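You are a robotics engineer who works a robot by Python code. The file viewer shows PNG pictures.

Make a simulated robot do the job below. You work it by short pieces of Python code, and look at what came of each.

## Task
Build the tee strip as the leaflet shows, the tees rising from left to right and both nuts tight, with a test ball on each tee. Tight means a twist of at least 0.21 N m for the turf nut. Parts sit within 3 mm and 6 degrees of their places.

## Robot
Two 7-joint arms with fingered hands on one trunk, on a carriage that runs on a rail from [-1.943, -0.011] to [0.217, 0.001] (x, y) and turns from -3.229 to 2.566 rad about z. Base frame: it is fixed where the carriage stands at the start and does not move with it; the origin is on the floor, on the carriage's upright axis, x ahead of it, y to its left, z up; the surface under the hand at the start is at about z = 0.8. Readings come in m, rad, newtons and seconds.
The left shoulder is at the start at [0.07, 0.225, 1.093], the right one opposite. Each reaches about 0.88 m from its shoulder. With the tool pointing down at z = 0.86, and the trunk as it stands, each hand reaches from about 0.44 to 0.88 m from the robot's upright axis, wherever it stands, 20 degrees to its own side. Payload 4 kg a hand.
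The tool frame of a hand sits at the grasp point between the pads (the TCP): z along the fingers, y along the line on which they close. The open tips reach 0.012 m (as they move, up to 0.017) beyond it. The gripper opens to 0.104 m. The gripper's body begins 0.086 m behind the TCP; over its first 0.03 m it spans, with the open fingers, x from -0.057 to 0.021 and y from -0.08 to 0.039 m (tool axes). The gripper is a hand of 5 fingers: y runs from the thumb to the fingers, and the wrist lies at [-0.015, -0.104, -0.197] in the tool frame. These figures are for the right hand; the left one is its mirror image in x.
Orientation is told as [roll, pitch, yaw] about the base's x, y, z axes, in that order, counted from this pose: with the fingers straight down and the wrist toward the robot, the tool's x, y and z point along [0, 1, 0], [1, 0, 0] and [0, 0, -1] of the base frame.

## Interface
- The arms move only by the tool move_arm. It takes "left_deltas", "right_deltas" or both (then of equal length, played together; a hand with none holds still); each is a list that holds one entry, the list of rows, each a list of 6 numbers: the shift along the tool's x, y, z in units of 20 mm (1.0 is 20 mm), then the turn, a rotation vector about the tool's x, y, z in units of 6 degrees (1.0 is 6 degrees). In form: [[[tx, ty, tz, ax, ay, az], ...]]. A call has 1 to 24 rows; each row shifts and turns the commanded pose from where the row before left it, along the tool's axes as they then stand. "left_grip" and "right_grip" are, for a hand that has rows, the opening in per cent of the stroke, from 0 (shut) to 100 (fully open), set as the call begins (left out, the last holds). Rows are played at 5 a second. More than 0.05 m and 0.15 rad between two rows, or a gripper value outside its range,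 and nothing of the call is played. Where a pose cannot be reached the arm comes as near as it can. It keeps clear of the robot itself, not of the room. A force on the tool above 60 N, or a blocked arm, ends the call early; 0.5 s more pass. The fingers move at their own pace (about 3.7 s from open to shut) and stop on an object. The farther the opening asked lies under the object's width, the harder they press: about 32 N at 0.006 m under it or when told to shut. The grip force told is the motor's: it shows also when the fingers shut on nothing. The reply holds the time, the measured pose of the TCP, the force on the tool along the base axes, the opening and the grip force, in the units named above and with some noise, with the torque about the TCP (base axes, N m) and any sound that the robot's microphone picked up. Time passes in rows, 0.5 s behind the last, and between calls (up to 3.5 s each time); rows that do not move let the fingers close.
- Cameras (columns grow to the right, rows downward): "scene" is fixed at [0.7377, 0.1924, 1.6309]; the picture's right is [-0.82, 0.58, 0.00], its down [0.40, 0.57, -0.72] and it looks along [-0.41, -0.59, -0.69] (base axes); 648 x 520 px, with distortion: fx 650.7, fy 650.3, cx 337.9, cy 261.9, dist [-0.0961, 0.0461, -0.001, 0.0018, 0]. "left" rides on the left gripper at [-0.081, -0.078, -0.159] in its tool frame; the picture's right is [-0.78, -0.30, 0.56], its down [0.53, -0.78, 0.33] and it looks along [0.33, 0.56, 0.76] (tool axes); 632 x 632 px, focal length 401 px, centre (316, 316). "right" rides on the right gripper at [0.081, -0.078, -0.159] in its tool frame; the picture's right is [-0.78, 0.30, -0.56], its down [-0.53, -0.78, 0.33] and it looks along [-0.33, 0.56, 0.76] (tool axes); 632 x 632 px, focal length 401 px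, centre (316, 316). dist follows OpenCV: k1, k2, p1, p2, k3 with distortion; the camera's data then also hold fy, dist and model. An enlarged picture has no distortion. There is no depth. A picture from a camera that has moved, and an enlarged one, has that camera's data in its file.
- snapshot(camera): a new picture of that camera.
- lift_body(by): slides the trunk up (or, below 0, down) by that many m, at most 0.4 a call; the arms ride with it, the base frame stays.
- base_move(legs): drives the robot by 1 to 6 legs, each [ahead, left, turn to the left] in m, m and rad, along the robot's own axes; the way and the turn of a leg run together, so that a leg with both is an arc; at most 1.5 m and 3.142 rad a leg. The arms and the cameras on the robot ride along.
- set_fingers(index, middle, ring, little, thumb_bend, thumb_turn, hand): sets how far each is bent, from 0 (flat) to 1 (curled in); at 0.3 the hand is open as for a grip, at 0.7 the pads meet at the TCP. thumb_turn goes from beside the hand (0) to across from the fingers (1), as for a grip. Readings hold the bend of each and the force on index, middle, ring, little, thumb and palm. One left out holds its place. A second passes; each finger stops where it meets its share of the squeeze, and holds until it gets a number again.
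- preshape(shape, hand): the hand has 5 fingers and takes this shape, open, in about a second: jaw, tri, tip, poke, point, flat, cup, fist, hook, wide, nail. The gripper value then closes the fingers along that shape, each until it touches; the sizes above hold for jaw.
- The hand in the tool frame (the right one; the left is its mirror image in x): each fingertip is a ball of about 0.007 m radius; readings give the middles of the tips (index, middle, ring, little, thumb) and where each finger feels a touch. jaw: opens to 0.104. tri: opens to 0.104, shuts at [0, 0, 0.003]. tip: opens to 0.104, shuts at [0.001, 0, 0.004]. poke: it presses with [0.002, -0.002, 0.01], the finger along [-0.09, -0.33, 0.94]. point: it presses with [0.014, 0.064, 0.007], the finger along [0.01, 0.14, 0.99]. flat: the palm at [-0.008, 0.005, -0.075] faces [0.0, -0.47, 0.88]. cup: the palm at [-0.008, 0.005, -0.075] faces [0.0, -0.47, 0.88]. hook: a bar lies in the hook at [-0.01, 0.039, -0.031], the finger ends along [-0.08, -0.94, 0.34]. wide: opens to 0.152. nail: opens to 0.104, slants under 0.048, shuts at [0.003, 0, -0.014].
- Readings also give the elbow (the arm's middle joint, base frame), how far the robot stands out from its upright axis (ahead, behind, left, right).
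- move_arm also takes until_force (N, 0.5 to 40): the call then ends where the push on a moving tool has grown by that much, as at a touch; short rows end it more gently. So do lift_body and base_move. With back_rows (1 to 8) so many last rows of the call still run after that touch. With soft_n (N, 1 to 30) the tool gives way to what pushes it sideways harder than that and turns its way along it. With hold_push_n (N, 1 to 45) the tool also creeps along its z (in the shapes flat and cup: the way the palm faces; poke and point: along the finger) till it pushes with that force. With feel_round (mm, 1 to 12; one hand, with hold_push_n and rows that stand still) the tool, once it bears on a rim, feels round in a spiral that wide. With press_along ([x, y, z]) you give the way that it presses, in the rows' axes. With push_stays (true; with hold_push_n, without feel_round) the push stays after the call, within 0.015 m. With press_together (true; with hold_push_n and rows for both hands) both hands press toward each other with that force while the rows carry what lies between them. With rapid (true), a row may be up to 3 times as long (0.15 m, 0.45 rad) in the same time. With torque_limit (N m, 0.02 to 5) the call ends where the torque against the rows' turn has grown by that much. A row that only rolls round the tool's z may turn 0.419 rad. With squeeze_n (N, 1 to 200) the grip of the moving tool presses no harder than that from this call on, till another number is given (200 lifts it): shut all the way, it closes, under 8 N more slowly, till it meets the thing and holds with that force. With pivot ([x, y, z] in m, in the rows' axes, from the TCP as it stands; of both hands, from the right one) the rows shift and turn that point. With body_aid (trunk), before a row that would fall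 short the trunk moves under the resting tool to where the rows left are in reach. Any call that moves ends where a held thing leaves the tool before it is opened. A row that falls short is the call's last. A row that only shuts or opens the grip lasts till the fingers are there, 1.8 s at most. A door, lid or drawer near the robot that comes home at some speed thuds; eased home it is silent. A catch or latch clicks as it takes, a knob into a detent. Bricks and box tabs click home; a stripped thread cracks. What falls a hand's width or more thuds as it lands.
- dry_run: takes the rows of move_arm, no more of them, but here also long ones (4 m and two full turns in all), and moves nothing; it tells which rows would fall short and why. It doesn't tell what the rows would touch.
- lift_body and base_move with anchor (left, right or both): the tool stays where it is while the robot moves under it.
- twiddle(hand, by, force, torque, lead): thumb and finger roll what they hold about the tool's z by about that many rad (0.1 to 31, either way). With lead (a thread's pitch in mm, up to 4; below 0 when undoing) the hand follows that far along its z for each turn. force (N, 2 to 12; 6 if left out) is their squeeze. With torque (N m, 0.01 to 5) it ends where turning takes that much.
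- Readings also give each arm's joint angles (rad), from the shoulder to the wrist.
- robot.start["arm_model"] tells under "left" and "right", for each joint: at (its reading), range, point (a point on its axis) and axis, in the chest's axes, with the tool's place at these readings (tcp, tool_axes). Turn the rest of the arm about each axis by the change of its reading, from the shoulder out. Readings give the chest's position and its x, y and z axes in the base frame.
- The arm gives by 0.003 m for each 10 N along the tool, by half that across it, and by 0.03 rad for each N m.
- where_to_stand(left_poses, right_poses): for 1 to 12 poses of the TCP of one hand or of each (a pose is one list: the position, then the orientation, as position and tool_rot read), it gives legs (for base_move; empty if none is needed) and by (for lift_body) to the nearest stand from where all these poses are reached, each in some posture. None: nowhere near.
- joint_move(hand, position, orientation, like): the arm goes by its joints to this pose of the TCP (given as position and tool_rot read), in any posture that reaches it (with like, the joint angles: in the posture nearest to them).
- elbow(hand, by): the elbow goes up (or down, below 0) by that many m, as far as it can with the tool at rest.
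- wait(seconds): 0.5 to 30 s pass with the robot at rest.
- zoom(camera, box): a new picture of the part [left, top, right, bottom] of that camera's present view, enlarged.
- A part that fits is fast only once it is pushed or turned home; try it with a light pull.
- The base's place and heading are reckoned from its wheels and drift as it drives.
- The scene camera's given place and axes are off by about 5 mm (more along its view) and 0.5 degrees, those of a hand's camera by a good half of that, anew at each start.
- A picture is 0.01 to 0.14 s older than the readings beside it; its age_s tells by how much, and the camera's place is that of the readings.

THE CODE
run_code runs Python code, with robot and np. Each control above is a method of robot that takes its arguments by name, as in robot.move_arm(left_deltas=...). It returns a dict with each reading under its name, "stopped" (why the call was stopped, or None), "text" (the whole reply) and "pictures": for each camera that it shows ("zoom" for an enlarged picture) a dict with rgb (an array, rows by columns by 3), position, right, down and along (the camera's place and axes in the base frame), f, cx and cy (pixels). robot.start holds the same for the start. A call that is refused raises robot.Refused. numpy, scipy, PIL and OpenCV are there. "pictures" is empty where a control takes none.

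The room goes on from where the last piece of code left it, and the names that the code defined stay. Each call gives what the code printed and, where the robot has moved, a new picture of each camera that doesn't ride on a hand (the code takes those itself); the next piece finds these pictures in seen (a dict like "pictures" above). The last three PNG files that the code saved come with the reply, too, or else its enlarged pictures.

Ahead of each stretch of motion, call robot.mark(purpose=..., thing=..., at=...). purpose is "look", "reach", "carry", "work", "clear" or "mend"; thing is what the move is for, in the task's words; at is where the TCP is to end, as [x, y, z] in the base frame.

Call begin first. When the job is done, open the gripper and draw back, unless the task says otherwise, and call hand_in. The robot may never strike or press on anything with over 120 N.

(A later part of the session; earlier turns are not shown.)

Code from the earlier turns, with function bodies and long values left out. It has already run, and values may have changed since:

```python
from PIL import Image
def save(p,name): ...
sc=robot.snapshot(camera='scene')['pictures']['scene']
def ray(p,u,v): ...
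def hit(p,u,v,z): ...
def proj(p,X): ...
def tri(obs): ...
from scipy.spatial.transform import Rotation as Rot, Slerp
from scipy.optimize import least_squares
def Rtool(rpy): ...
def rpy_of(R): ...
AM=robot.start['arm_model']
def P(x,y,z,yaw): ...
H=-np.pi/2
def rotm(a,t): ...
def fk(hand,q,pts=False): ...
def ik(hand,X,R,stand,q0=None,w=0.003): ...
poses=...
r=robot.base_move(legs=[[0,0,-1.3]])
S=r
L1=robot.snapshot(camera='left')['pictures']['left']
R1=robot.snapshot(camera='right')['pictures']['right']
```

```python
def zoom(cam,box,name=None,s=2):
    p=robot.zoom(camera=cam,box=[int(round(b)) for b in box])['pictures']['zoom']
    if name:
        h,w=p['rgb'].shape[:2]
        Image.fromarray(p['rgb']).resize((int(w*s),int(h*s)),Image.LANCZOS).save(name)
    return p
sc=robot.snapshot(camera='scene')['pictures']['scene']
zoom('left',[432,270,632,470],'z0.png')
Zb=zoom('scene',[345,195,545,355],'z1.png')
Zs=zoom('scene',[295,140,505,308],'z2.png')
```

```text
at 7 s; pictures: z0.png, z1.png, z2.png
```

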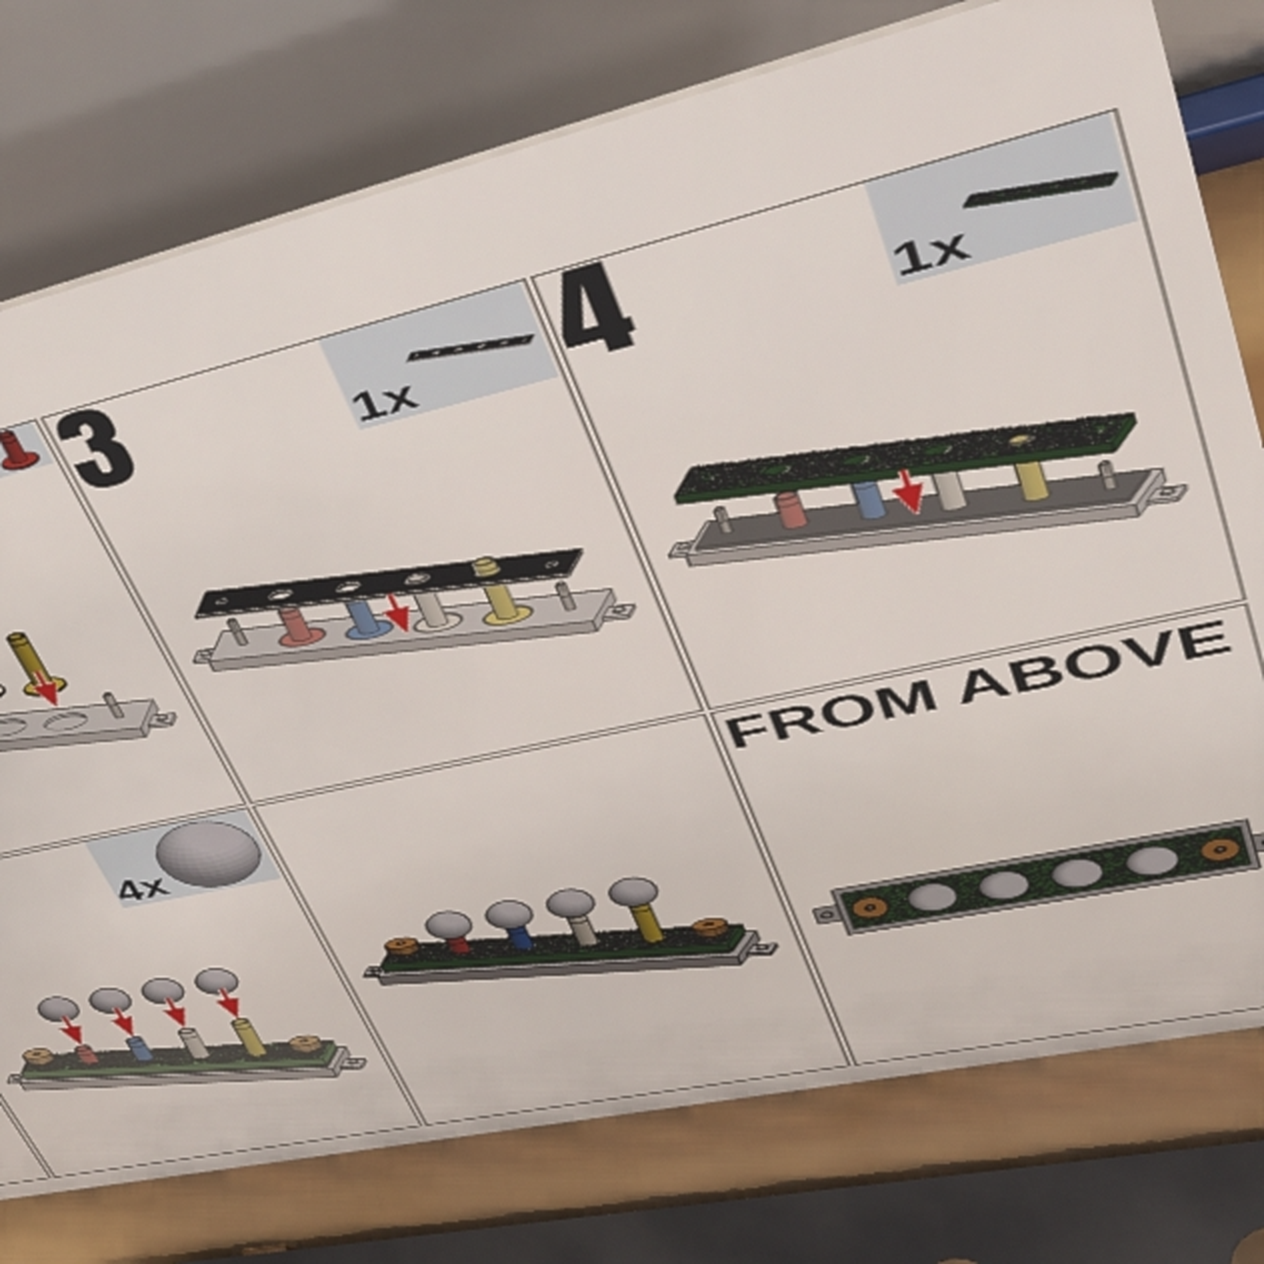

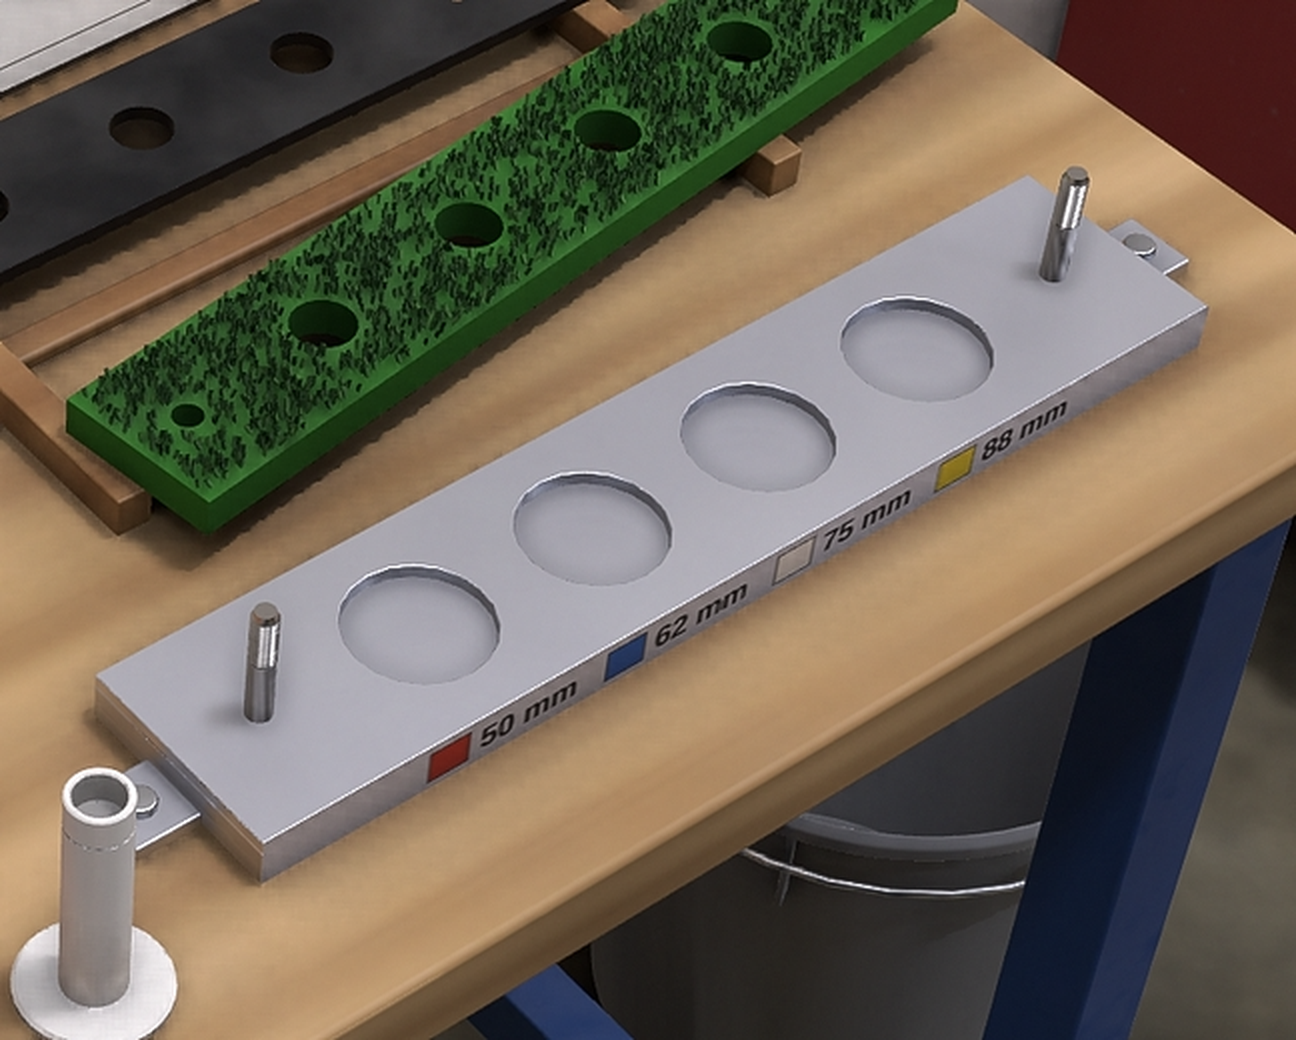

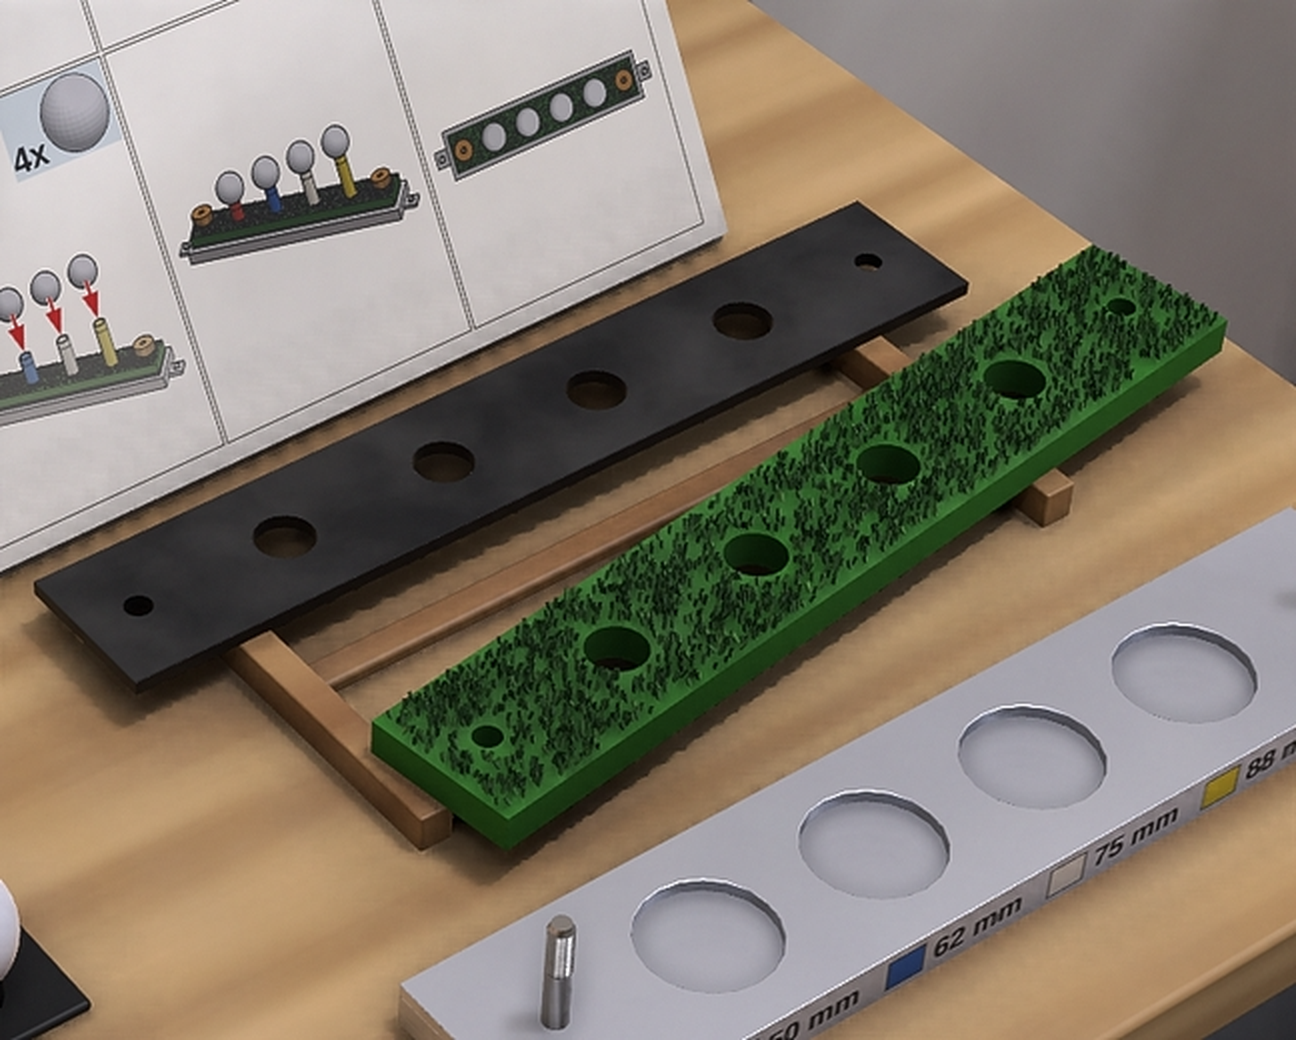

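```python
def zc(cam,c,w,name=None,s=2):
    W,Hh=(648,520) if cam=='scene' else (632,632)
    h=w*Hh/W
    l=min(max(c[0]-w/2,0),W-w); t=min(max(c[1]-h/2,0),Hh-h)
    return zoom(cam,[l,t,l+w,t+h],name,s)
ZS={}
for n,c in dict(baseL=(405,295),baseR=(485,252),blackL=(350,232),blackR=(425,200),turfL=(395,250),turfR=(460,205),tees1=(340,345),yellow=(260,372),blue=(203,422),nuts=(205,300),ballsL=(205,335),ballsR=(270,303)).items():
    ZS[n]=zc('scene',c,108)
ZL={}
ZL['strips']=zc('left',(537,525),190,'z0.png')
ZL['balls']=zc('left',(362,550),140)
ZR1=zc('right',(75,280),150,'z1.png')
def h2(p,u,v,z): return hit(p,(u+.5)/2-.5,(v+.5)/2-.5,z)
zt=0.816
pk=[h2(Zb,*a,zt) for a in [(419,623),(592,528),(758,436),(917,348)]]
st=[h2(Zb,*a,zt) for a in [(259,712),(1052,273)]]
print(np.array(pk),np.array(st),np.linalg.norm(np.diff(pk,axis=0),axis=1),np.linalg.norm(st[0]-st[1]))
cs=[h2(Zb,*a,zt) for a in [(96,676),(262,843),(1208,306),(1029,176)]];print(np.array(cs),np.linalg.norm(np.diff(cs,axis=0),axis=1))
print('pocket dia',np.linalg.norm(h2(Zb,338,620,zt)-h2(Zb,500,627,zt)))
def height(p,top,bot,zb):
    B=h2(p,*bot,zb); o,d=ray(p,(top[0]+.5)/2-.5,(top[1]+.5)/2-.5)
    t=((B-o)[:2]@d[:2])/(d[:2]@d[:2]); return (o+t*d)[2]-zb
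print('plate h',height(Zb,(262,843),(261,881),0.8),'stud',height(Zb,(265,610),(259,712),zt),height(Zb,(1075,173),(1052,273),zt))
print('rack h',height(Zs,(420,820),(420,850),0.8),'turf',height(Zs,(508,820),(508,853),0.812),'black',height(Zs,(135,684),(136,694),0.812))
for nm,z,hs,cn in [('black',0.816,[(138,605),(285,536),(444,461),(596,389),(743,320),(868,261)],[(34,581),(135,684),(968,283),(858,201)]),('turf',0.826,[(487,736),(616,648),(756,553),(889,464),(1015,379),(1120,307)],[(372,719),(508,820),(1227,322),(1093,245)])]:
    a=np.array([h2(Zs,*x,z) for x in hs]);b=np.array([h2(Zs,*x,z) for x in cn])
    print(nm,a,np.linalg.norm(np.diff(a,axis=0),axis=1),b,np.linalg.norm(np.diff(b,axis=0),axis=1))
print('holes',np.linalg.norm(h2(Zs,253,536,.816)-h2(Zs,317,536,.816)),np.linalg.norm(h2(Zs,123,605,.816)-h2(Zs,154,605,.816)),'stud',np.linalg.norm(h2(Zb,244,712,zt)-h2(Zb,274,712,zt)),'stem',np.linalg.norm(h2(Zb,59,980,.804)-h2(Zb,131,980,.804)),'flange',np.linalg.norm(h2(Zb,11,980,.804)-h2(Zb,177,980,.804)))
print('leaflet bottom',h2(Zs,0,577,0.8),h2(Zs,724,242,0.8))
print(tri([(sc,374,36),(L1,612,263)]),tri([(sc,183,99),(L1,303,358)]))
```

```text
[[ 0.1922 -0.3658  0.816 ]
 [ 0.1304 -0.3661  0.816 ]
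 [ 0.0681 -0.3667  0.816 ]
 [ 0.0058 -0.3673  0.816 ]] [[ 0.2472 -0.3652  0.816 ]
 [-0.0494 -0.3678  0.816 ]] [0.0618 0.0623 0.0623] 0.2966847780709374
[[ 0.2746 -0.4002  0.816 ]
 [ 0.2744 -0.3293  0.816 ]
 [-0.076  -0.3316  0.816 ]
 [-0.0757 -0.4027  0.816 ]] [0.0708 0.3504 0.0711]
pocket dia 0.043334633727712256
plate h 0.01498054414191008 stud 0.03880394559073652 0.038249467326002984
rack h 0.01238383671795229 turf 0.013386518829483496 black 0.004113080690975601
black [[ 0.2461 -0.5732  0.816 ]
 [ 0.1907 -0.5736  0.816 ]
 [ 0.1282 -0.5741  0.816 ]
 [ 0.0659 -0.5748  0.816 ]
 [ 0.0034 -0.5752  0.816 ]
 [-0.052  -0.5758  0.816 ]] [0.0554 0.0625 0.0623 0.0625 0.0553] [[ 0.2661 -0.6008  0.816 ]
 [ 0.2665 -0.5443  0.816 ]
 [-0.0713 -0.5473  0.816 ]
 [-0.0717 -0.6034  0.816 ]] [0.0565 0.3378 0.0561]
turf [[ 0.2007 -0.4576  0.826 ]
 [ 0.1461 -0.4656  0.826 ]
 [ 0.0839 -0.4746  0.826 ]
 [ 0.0223 -0.4831  0.826 ]
 [-0.0393 -0.4918  0.826 ]
 [-0.0934 -0.4998  0.826 ]] [0.0552 0.0628 0.0623 0.0622 0.0547] [[ 0.2239 -0.4827  0.826 ]
 [ 0.2169 -0.4266  0.826 ]
 [-0.1164 -0.4739  0.826 ]
 [-0.1097 -0.5297  0.826 ]] [0.0566 0.3366 0.0562]
holes 0.019950131521897323 0.00948335510604328 stud 0.007883734252491238 stem 0.018076213915955725 flange 0.041675715417342454
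leaflet bottom [ 0.2645 -0.6241  0.8   ] [-0.0339 -0.6277  0.8   ]
(array([-0.027 , -0.7768,  1.0655]), [0.0043, 0.0043]) (array([ 0.3901, -0.772 ,  1.0692]), [0.0066, 0.0066])
at 7 s; pictures: z0.png, z1.png
```

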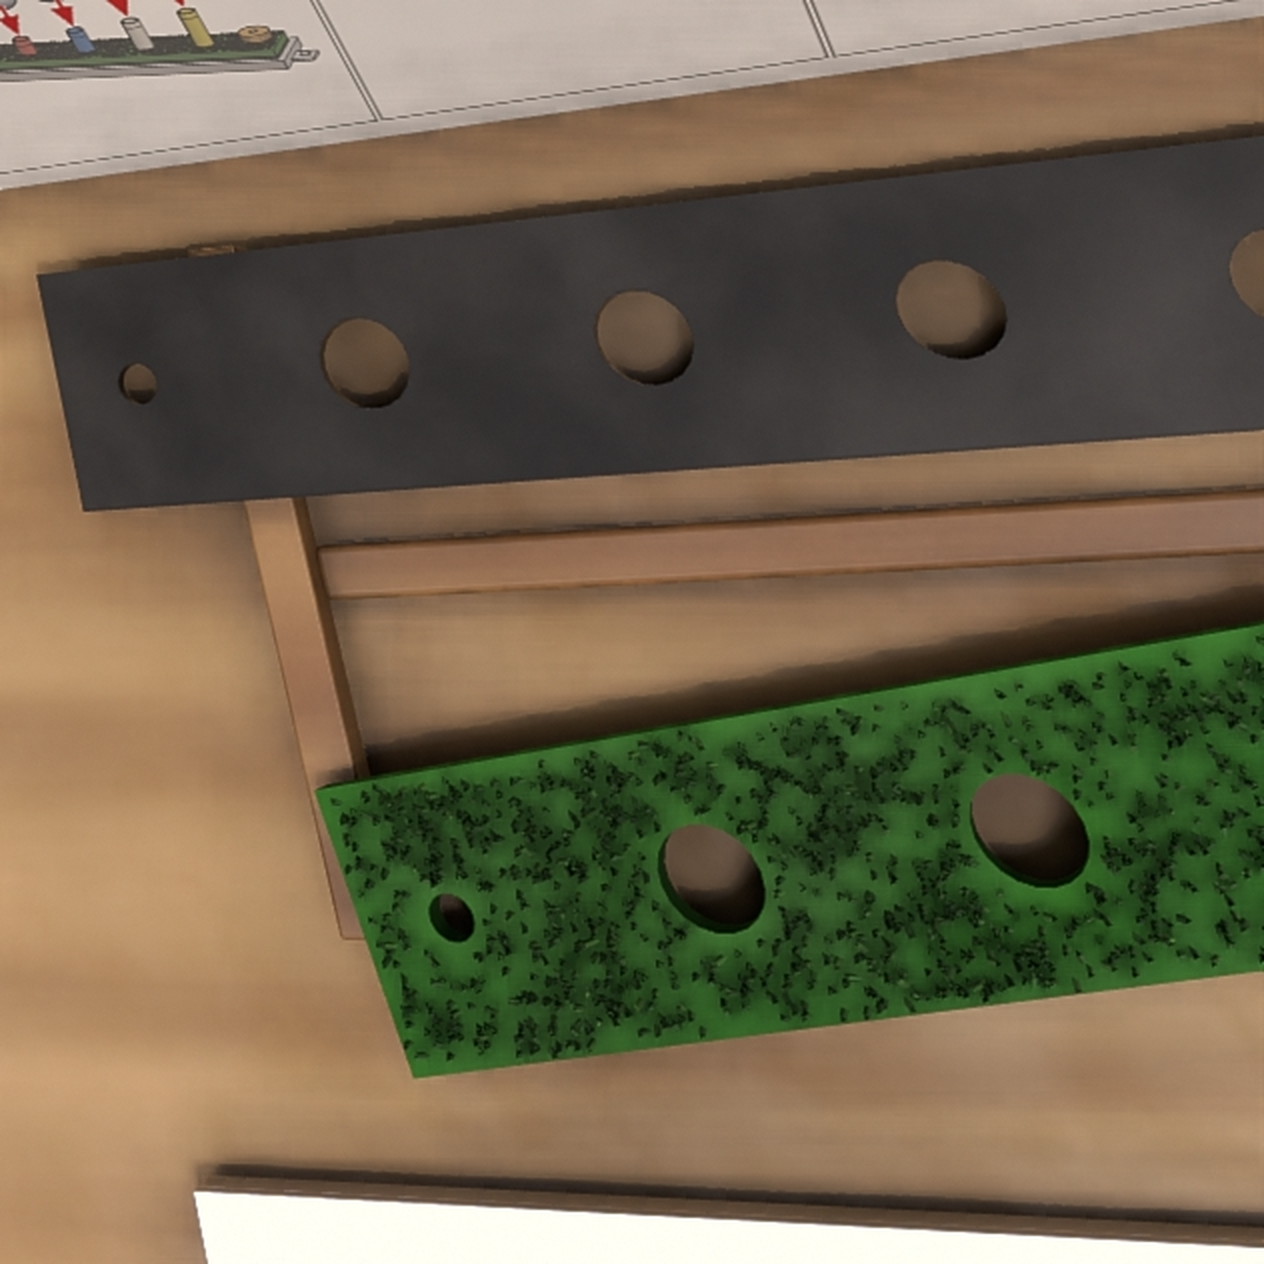

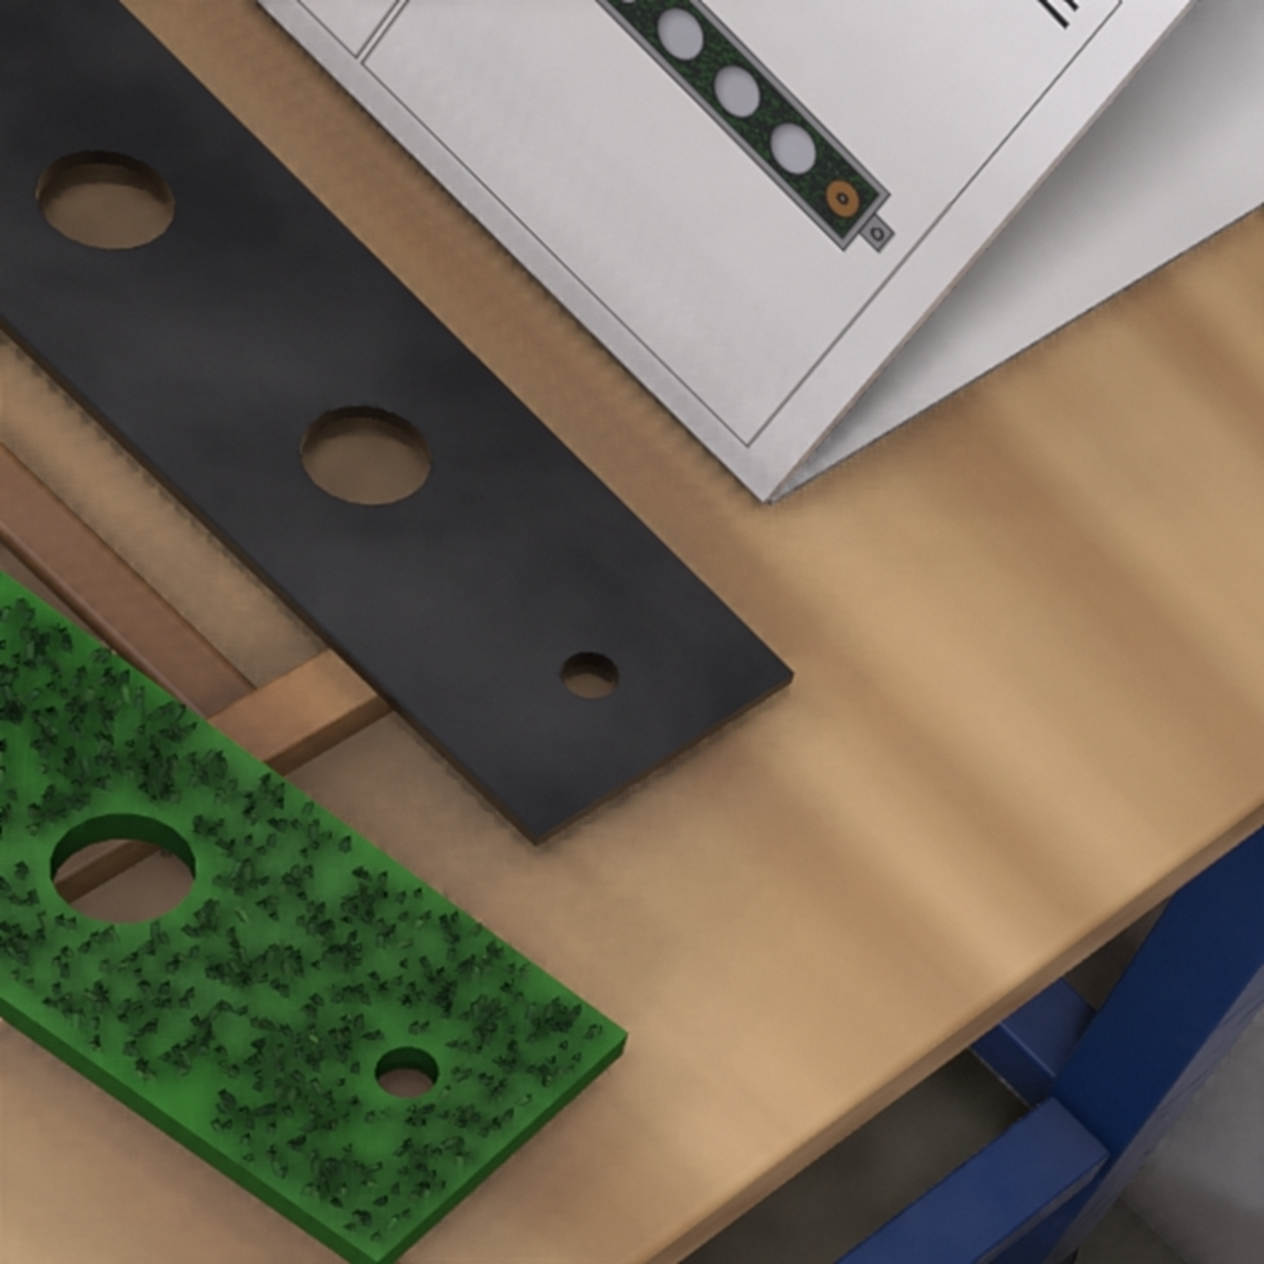

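```python
r=robot.snapshot(camera='left'); print([k for k in r.keys()], r['text'][:300])
print([robot.snapshot(camera='left')['pictures']['left']['position'] for i in range(3)])
def pose(s=None,hand='left'):
    s=S if s is None else s
    return np.array(s[hand+'_position'],float),Rtool(s[hand+'_tool_rot'])
from scipy.interpolate import CubicSpline
def path(p0,Ra,wps,Rb,vmax=0.045,wmax=0.12,n=None,rad=0.04,rot_span=(0,1)):
    # polyline with rounded corners, smooth speed profile
    pts=[np.array(p0,float)]+[np.array(w,float) for w in wps]
    dense=[pts[0]]
    for i in range(1,len(pts)-1):
        a,b,c=pts[i-1],pts[i],pts[i+1]
        la=np.linalg.norm(b-a);lc=np.linalg.norm(c-b)
        ra=min(rad,la*0.5);rc=min(rad,lc*0.5)
        A=b+(a-b)/la*ra;C=b+(c-b)/lc*rc
        for t in np.linspace(0,1,12): dense.append((1-t)**2*A+2*t*(1-t)*b+t*t*C)
    dense.append(pts[-1]);dense=np.array(dense)
    s=np.r_[0,np.cumsum(np.linalg.norm(np.diff(dense,axis=0),axis=1)+1e-12)];L=s[-1]
    rv=Rot.from_matrix(Ra.T@Rb).as_rotvec();ang=np.linalg.norm(rv)/(rot_span[1]-rot_span[0])
    def prof(n):
        i=np.arange(n); v=np.minimum(1,np.minimum(i+0.8,n-i-0.4)/3.0); return v/v.sum()
    if n is None:
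        n=1
        while (prof(n).max()*L>vmax or prof(n).max()*ang>wmax): n+=1
    u=np.cumsum(prof(n)); out=[]
    for t in u:
        p=np.array([np.interp(t*L,s,dense[:,k]) for k in range(3)])
        tr=np.clip((t-rot_span[0])/(rot_span[1]-rot_span[0]),0,1)
        out.append((p,Ra@Rot.from_rotvec(rv*tr).as_matrix()))
    return out
def rows_of(p0,Ra,ps):
    rows=[];p=p0;R=Ra
    for q,Q in ps:
        rows.append([float(x) for x in np.r_[R.T@(q-p)/0.02,Rot.from_matrix(R.T@Q).as_rotvec()/np.radians(6)]]);p=q;R=Q
    return rows
def brief(r,full=False):
    print('t',r['time'],'stop:',r['stopped'],'pos',r['left_position'],'rot',r['left_tool_rot'],'F',r['left_ft_force'],'T',r['left_ft_torque'],'w',r['left_width'],'gf',r['left_grip_force'],'ff',r['left_finger forces'])
    known=('time','left_','right_','trunk','robot x','stands','chest')
    ex=[l for l in r['text'].split('\n') if not l.startswith(known) or 'mean' in l or 'touch' in l]
    if ex: print('   ',ex)
    if full: print('   q',r['left_joint angles'],'elbow',r['left_elbow'],'tips',r['left_fingertips'],'chest',r['chest position'])
LOG=[]
def mv(rows,quiet=False,**kw):
    global S
    S=robot.move_arm(left_deltas=[rows],**kw); LOG.append({k:v for k,v in S.items() if k!='pictures'})
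    if not quiet: brief(S)
    return S
def plan(wps,R=None,**kw):
    p,Ra=pose()
    if R is None: R=Ra
    elif np.ndim(R)==0: R=Rtool([0,0,R])
    elif np.ndim(R)==1: R=Rtool(R)
    return rows_of(p,Ra,path(p,Ra,wps,R,**kw))
rows=plan([[0.39,-0.345,0.93]],-1.3); print(len(rows))
print(robot.dry_run(left_deltas=[rows])['text'])
for i,n in enumerate(['tees1','nuts','baseL']): Image.fromarray(ZS[n]['rgb']).resize((1296,1040),Image.LANCZOS).save(f'z{i}.png')
```

```text
['stopped', 'text', 'taken', 'pictures'] taken
[array([ 0.0522, -0.5532,  1.5675]), array([ 0.0522, -0.5532,  1.5675]), array([ 0.0522, -0.5532,  1.5675])]
16
every row is in reach
left fingertips at the last pose, as now bent (base frame): [[0.4, -0.403, 0.925], [0.417, -0.399, 0.924], [0.433, -0.396, 0.928], [0.447, -0.389, 0.947], [0.374, -0.289, 0.926]]
at 7 s; pictures: scene, z0.png, z1.png, z2.png
```

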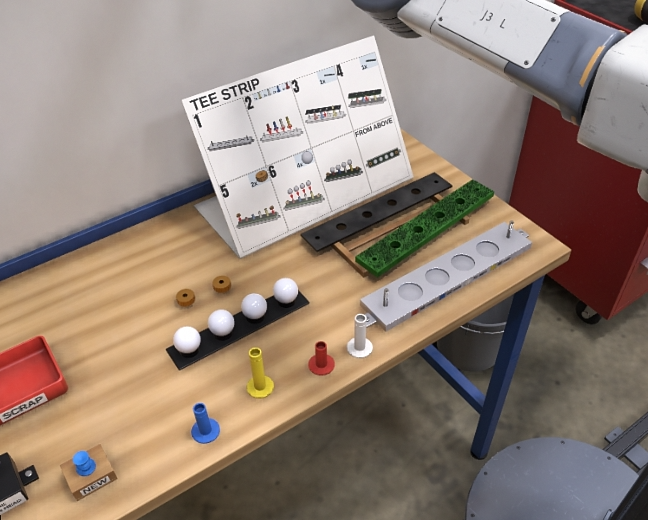

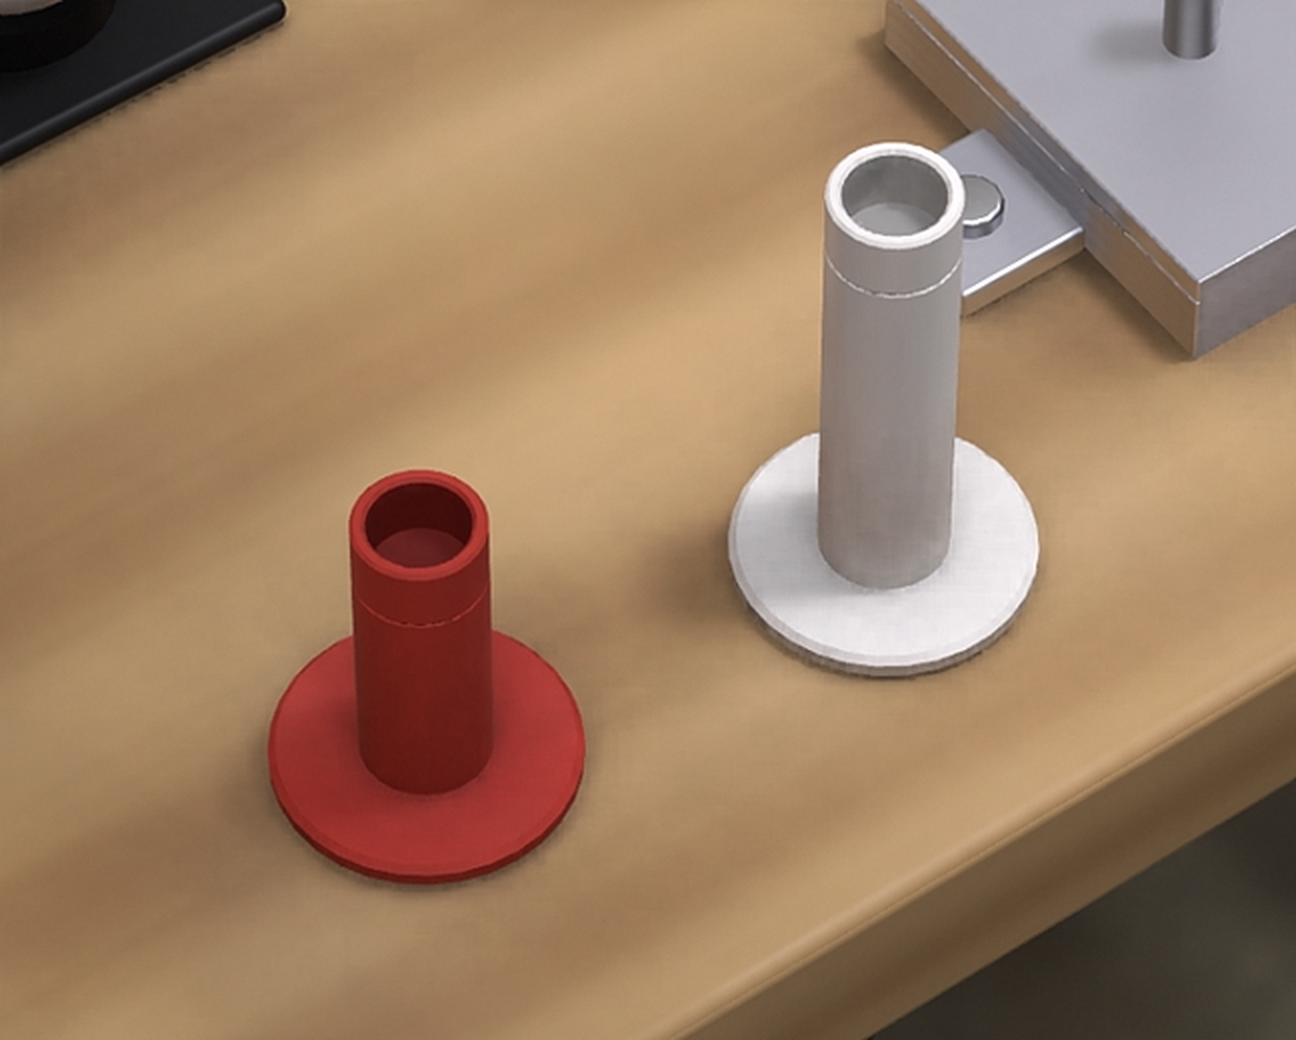

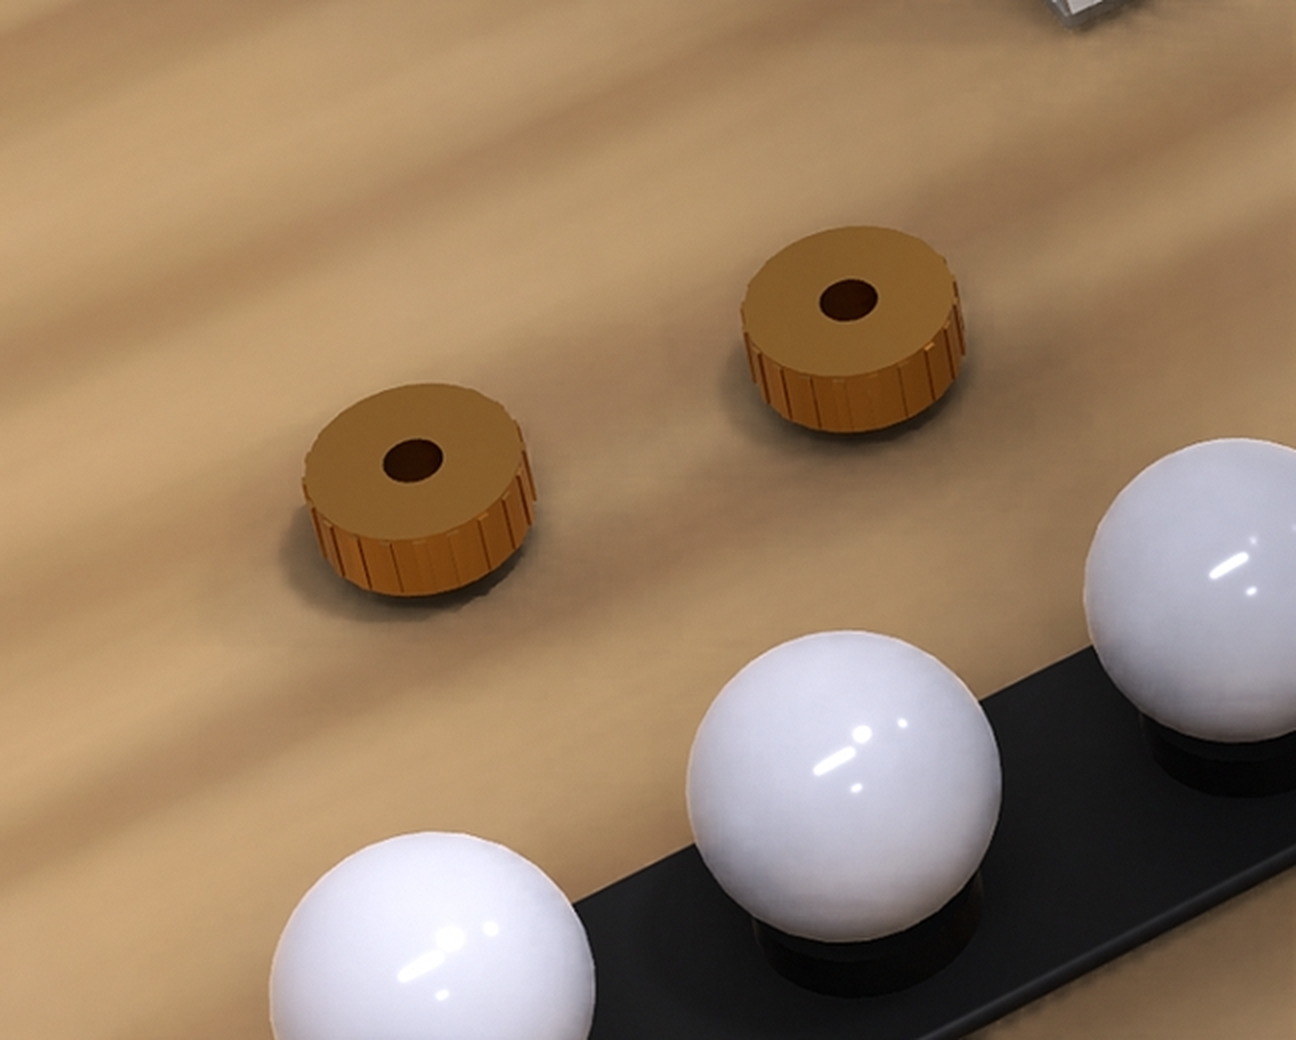

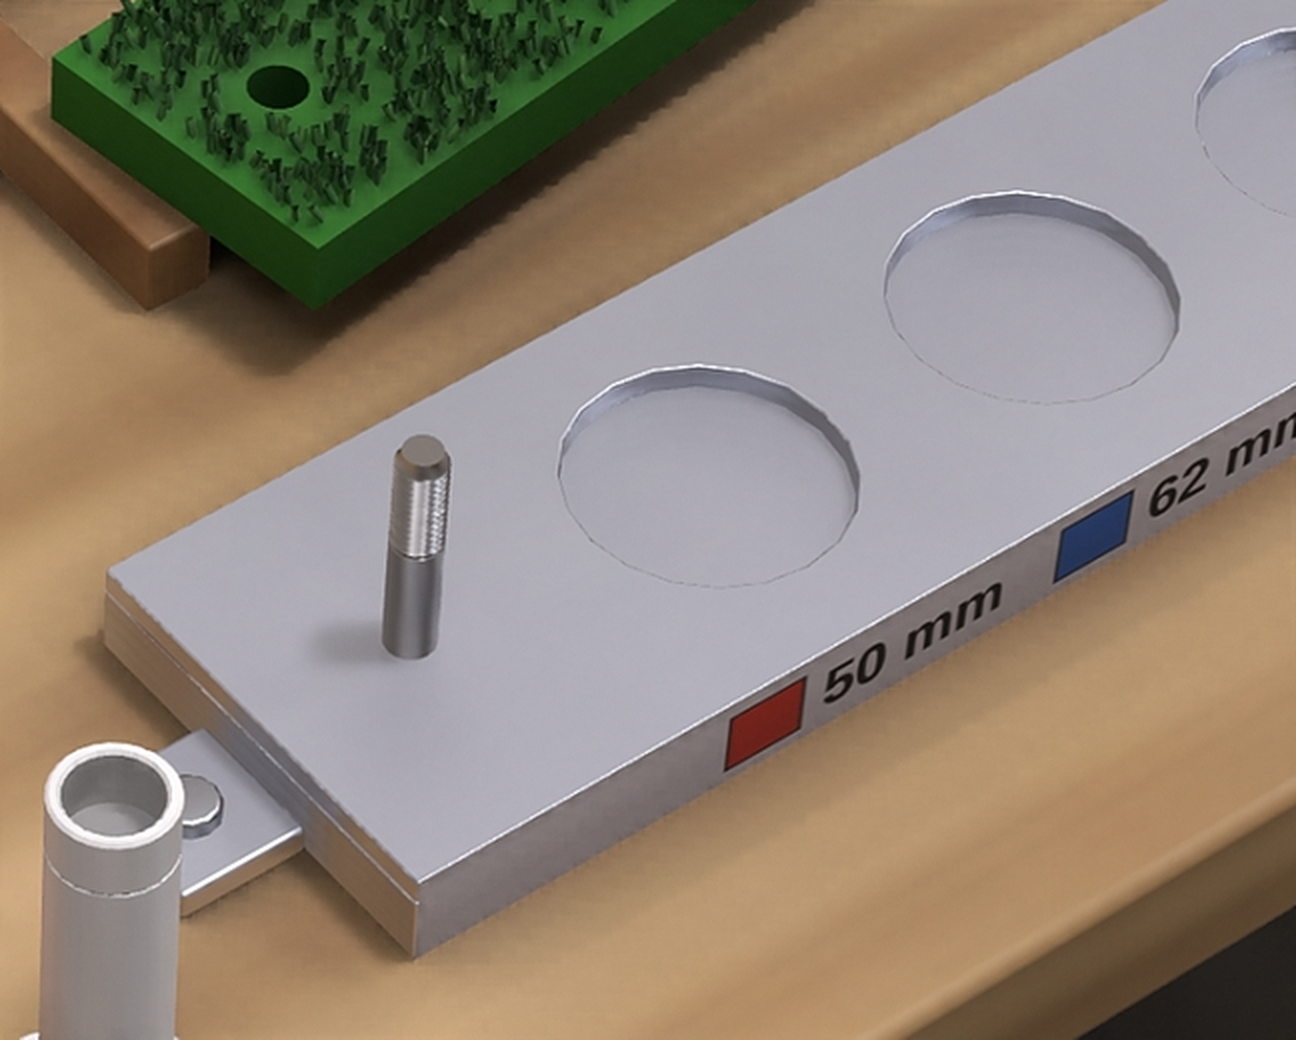

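```python
def px(u,v,s=2): return ((u+.5)/s-.5,(v+.5)/s-.5)
bS=[(138,605),(285,536),(444,461),(596,389),(743,320),(868,261)]; tS=[(487,736),(616,648),(756,553),(889,464),(1015,379),(1120,307)]
for nm,z,ob in [('b0',.816,(ZL['strips'],137,384,bS[0])),('b1',.816,(ZL['strips'],364,364,bS[1])),('b2',.816,(ZL['strips'],644,338,bS[2])),('b3',.816,(ZL['strips'],951,310,bS[3])),('t0',.825,(ZL['strips'],451,918,tS[0])),('t1',.825,(ZL['strips'],711,879,tS[1])),('t2',.825,(ZL['strips'],1029,831,tS[2])),
  ('Rb3',.816,(ZR1,105,199,bS[3])),('Rb4',.816,(ZR1,366,455,bS[4])),('Rb5',.816,(ZR1,589,675,bS[5])),('Rt4',.825,(ZR1,123,868,tS[4])),('Rt5',.825,(ZR1,407,1072,tS[5]))]:
    a=h2(ob[0],ob[1],ob[2],z);b=h2(Zs,*ob[3],z)
    print(nm,a,a-b,tri([(ob[0],*px(ob[1],ob[2])),(Zs,*px(*ob[3]))]))
print(tri([(ZL['strips'],*px(951,310)),(ZR1,*px(105,199))]))
print('ball4',hit(L1,399,551,.835),hit(sc,285.5,290.5,.835),'ball1',hit(L1,309,553,.835),hit(sc,186.5,340,.835))
print('red',h2(ZS['tees1'],427,745,.803),h2(ZS['tees1'],419,524,.85),height(ZS['tees1'],(419,524),(427,745),.803))
print('white',h2(ZS['tees1'],884,545,.803),h2(ZS['tees1'],895,195,.875),height(ZS['tees1'],(895,195),(884,545),.803))
```

```text
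b0 [ 0.2583 -0.5757  0.816 ] [ 0.0123 -0.0025  0.    ] (array([ 0.2527, -0.572 ,  0.8221]), [0.0052, 0.0052])
b1 [ 0.2029 -0.5755  0.816 ] [ 0.0122 -0.002   0.    ] (array([ 0.1979, -0.5719,  0.8222]), [0.005, 0.005])
b2 [ 0.1401 -0.5756  0.816 ] [ 0.0119 -0.0014  0.    ] (array([ 0.1359, -0.5721,  0.8221]), [0.0048, 0.0048])
b3 [ 0.0776 -0.5755  0.816 ] [ 0.0117 -0.0007 -0.    ] (array([ 0.0741, -0.5723,  0.8222]), [0.0045, 0.0045])
t0 [ 0.2114 -0.4609  0.825 ] [ 0.0114 -0.0025  0.    ] (array([ 0.2067, -0.4581,  0.8299]), [0.005, 0.005])
t1 [ 0.1563 -0.4683  0.825 ] [ 0.011  -0.0018  0.    ] (array([ 0.1523, -0.4657,  0.8299]), [0.0046, 0.0046])
t2 [ 0.0945 -0.4766  0.825 ] [ 0.0113 -0.0012  0.    ] (array([ 0.0908, -0.474 ,  0.8303]), [0.0045, 0.0045])
Rb3 [ 0.0782 -0.583   0.816 ] [ 0.0123 -0.0081 -0.    ] (array([ 0.0718, -0.5751,  0.823 ]), [0.0056, 0.0056])
Rb4 [ 0.0159 -0.5826  0.816 ] [ 0.0125 -0.0073  0.    ] (array([ 0.0102, -0.5748,  0.8235]), [0.0054, 0.0054])
Rb5 [-0.0392 -0.582   0.816 ] [ 0.0127 -0.0063  0.    ] (array([-0.0441, -0.5744,  0.824 ]), [0.0051, 0.0051])
Rt4 [-0.0283 -0.5002  0.825 ] [ 0.012  -0.0076  0.    ] (array([-0.0332, -0.4935,  0.8316]), [0.0057, 0.0057])
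Rt5 [-0.0829 -0.5073  0.825 ] [ 0.0115 -0.0066  0.    ] (array([-0.087 , -0.5009,  0.8316]), [0.0053, 0.0053])
(array([ 0.0756, -0.5775,  0.8255]), [0.0028, 0.0028])
ball4 [ 0.3817 -0.4863  0.835 ] [ 0.3757 -0.4752  0.835 ] ball1 [ 0.5698 -0.4857  0.835 ] [ 0.5608 -0.4735  0.835 ]
red [ 0.3992 -0.3335  0.803 ] [ 0.3997 -0.3331  0.85  ] 0.04627362827059078
white [ 0.3301 -0.3256  0.803 ] [ 0.3305 -0.3255  0.875 ] 0.07162214372987175
at 7 s; pictures: none, as the robot has not moved
```

```python
S1=dict(S)
robot.mark(purpose="reach",thing="red tee",at=[0.409,-0.338,0.837])
S=robot.preshape(shape='tri',hand='left'); brief(S,True)
mv(plan([[0.409,-0.338,1.0],[0.409,-0.338,0.90]],-1.4,rad=0.1),left_grip=48); brief(S,True)
def snap(name='l.png',s=2):
    p=robot.snapshot(camera='left')['pictures']['left']
    if name: Image.fromarray(p['rgb']).resize((int(632*s),int(632*s)),Image.LANCZOS).save(name)
    return p
L2=snap(); S2=dict(S); print(S['text']); print({k:v for k,v in L2.items() if k!='rgb'})
```

```text
t 8.4 stop: None pos [0.155, -0.6058, 1.4087] rot [0.0, 0.001, -1.287] F [-1.0, 0.3, 0.0] T [0.0, -0.02, -0.01] w 0.1022 gf 0.0 ff [0.0, 0.0, 0.0, 0.0, 0.0, 0.0]
   q [1.588, -0.08, -0.675, 1.211, 0.539, -1.997, 0.735] elbow [0.2923, -0.3407, 1.3751] tips [[-0.0091, 0.0585, 0.0031], [0.0091, 0.0587, 0.0041], [0.0247, -0.0065, -0.051], [0.0369, -0.0087, -0.0566], [0.0001, -0.0589, 0.0018]] chest [0.0002, 0.0003, 1.3547]
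t 12.3 stop: None pos [0.4092, -0.3368, 0.899] rot [0.003, -0.001, -1.396] F [0.1, -0.7, 0.1] T [-0.03, 0.0, 0.01] w 0.0491 gf 0.0 ff [0.0, 0.1, 0.0, 0.1, 0.1, 0.0]
    ["left joints allow a turn about the tool's z of: [0.524, -2.094]"]
t 12.3 stop: None pos [0.4092, -0.3368, 0.899] rot [0.003, -0.001, -1.396] F [0.1, -0.7, 0.1] T [-0.03, 0.0, 0.01] w 0.0491 gf 0.0 ff [0.0, 0.1, 0.0, 0.1, 0.1, 0.0]
    ["left joints allow a turn about the tool's z of: [0.524, -2.094]"]
   q [0.546, 1.223, -1.269, 2.037, 0.278, -0.771, 1.19] elbow [0.5571, 0.013, 1.2414] tips [[-0.0082, 0.0317, 0.0034], [0.0086, 0.0322, 0.003], [0.0255, -0.0074, -0.0548], [0.0357, -0.0088, -0.0627], [-0.0005, -0.0318, 0.0036]] chest [0.0004, 0.0001, 1.3519]
time: 12.3
left_position: [0.4092, -0.3368, 0.899]
left_tool_rot: [0.003, -0.001, -1.396]
left_ft_force: [0.1, -0.7, 0.1]
left_ft_torque: [-0.03, 0.0, 0.01]
left_width: 0.0491
left_grip_force: 0.0
left_shape: tri
left_bend: [0.51, 0.51, 0.95, 0.96, 0.51, 1.0]
left_finger forces: [0.0, 0.1, 0.0, 0.1, 0.1, 0.0]
left_fingertips: [[-0.0082, 0.0317, 0.0034], [0.0086, 0.0322, 0.003], [0.0255, -0.0074, -0.0548], [0.0357, -0.0088, -0.0627], [-0.0005, -0.0318, 0.0036]]
left_joint angles: [0.546, 1.223, -1.269, 2.037, 0.278, -0.771, 1.19]
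left_elbow: [0.5571, 0.013, 1.2414]
right_position: [-0.2864, -0.4471, 1.3463]
right_tool_rot: [0.0, 0.0, -1.287]
right_ft_force: [-0.4, -0.1, -0.5]
right_ft_torque: [-0.01, -0.01, 0.03]
right_width: 0.1036
right_grip_force: 0.0
right_shape: jaw
right_bend: [0.3, 0.3, 0.3, 0.3, 0.3, 0.97]
right_finger forces: [0.1, 0.0, 0.0, 0.0, 0.0, 0.0]
right_fingertips: [[0.0058, 0.0572, 0.0032], [-0.011, 0.059, 0.0042], [-0.0278, 0.0594, 0.0003], [-0.0426, 0.0575, -0.0183], [-0.0003, -0.0597, 0.0027]]
right_joint angles: [0.164, 1.37, 0.764, 2.253, 1.604, -1.894, 0.571]
right_elbow: [-0.5127, -0.2466, 1.3026]
left joints allow a turn about the tool's z of: [0.524, -2.094]
trunk travel left (down, up): [-0.849, 0.091]
robot x, y, heading: [0.0034, -0.0051, -1.287]
stands out: [0.505, 0.715, 0.61, 2.114]
chest position: [0.0004, 0.0001, 1.3519]
chest axes: [[0.28, -0.96, 0.0], [0.96, 0.28, 0.0], [0.0, 0.0, 1.0]]
{'position': array([ 0.3143, -0.2726,  1.0587]), 'right': array([-0.8146,  0.1573, -0.5584]), 'down': array([ 0.3929,  0.8577, -0.3316]), 'along': array([ 0.4267, -0.4894, -0.7605]), 'f': 400.6, 'cx': 316.0, 'cy': 316.0, 'age_s': 0.102}
at 12 s; pictures: scene, l.png
```

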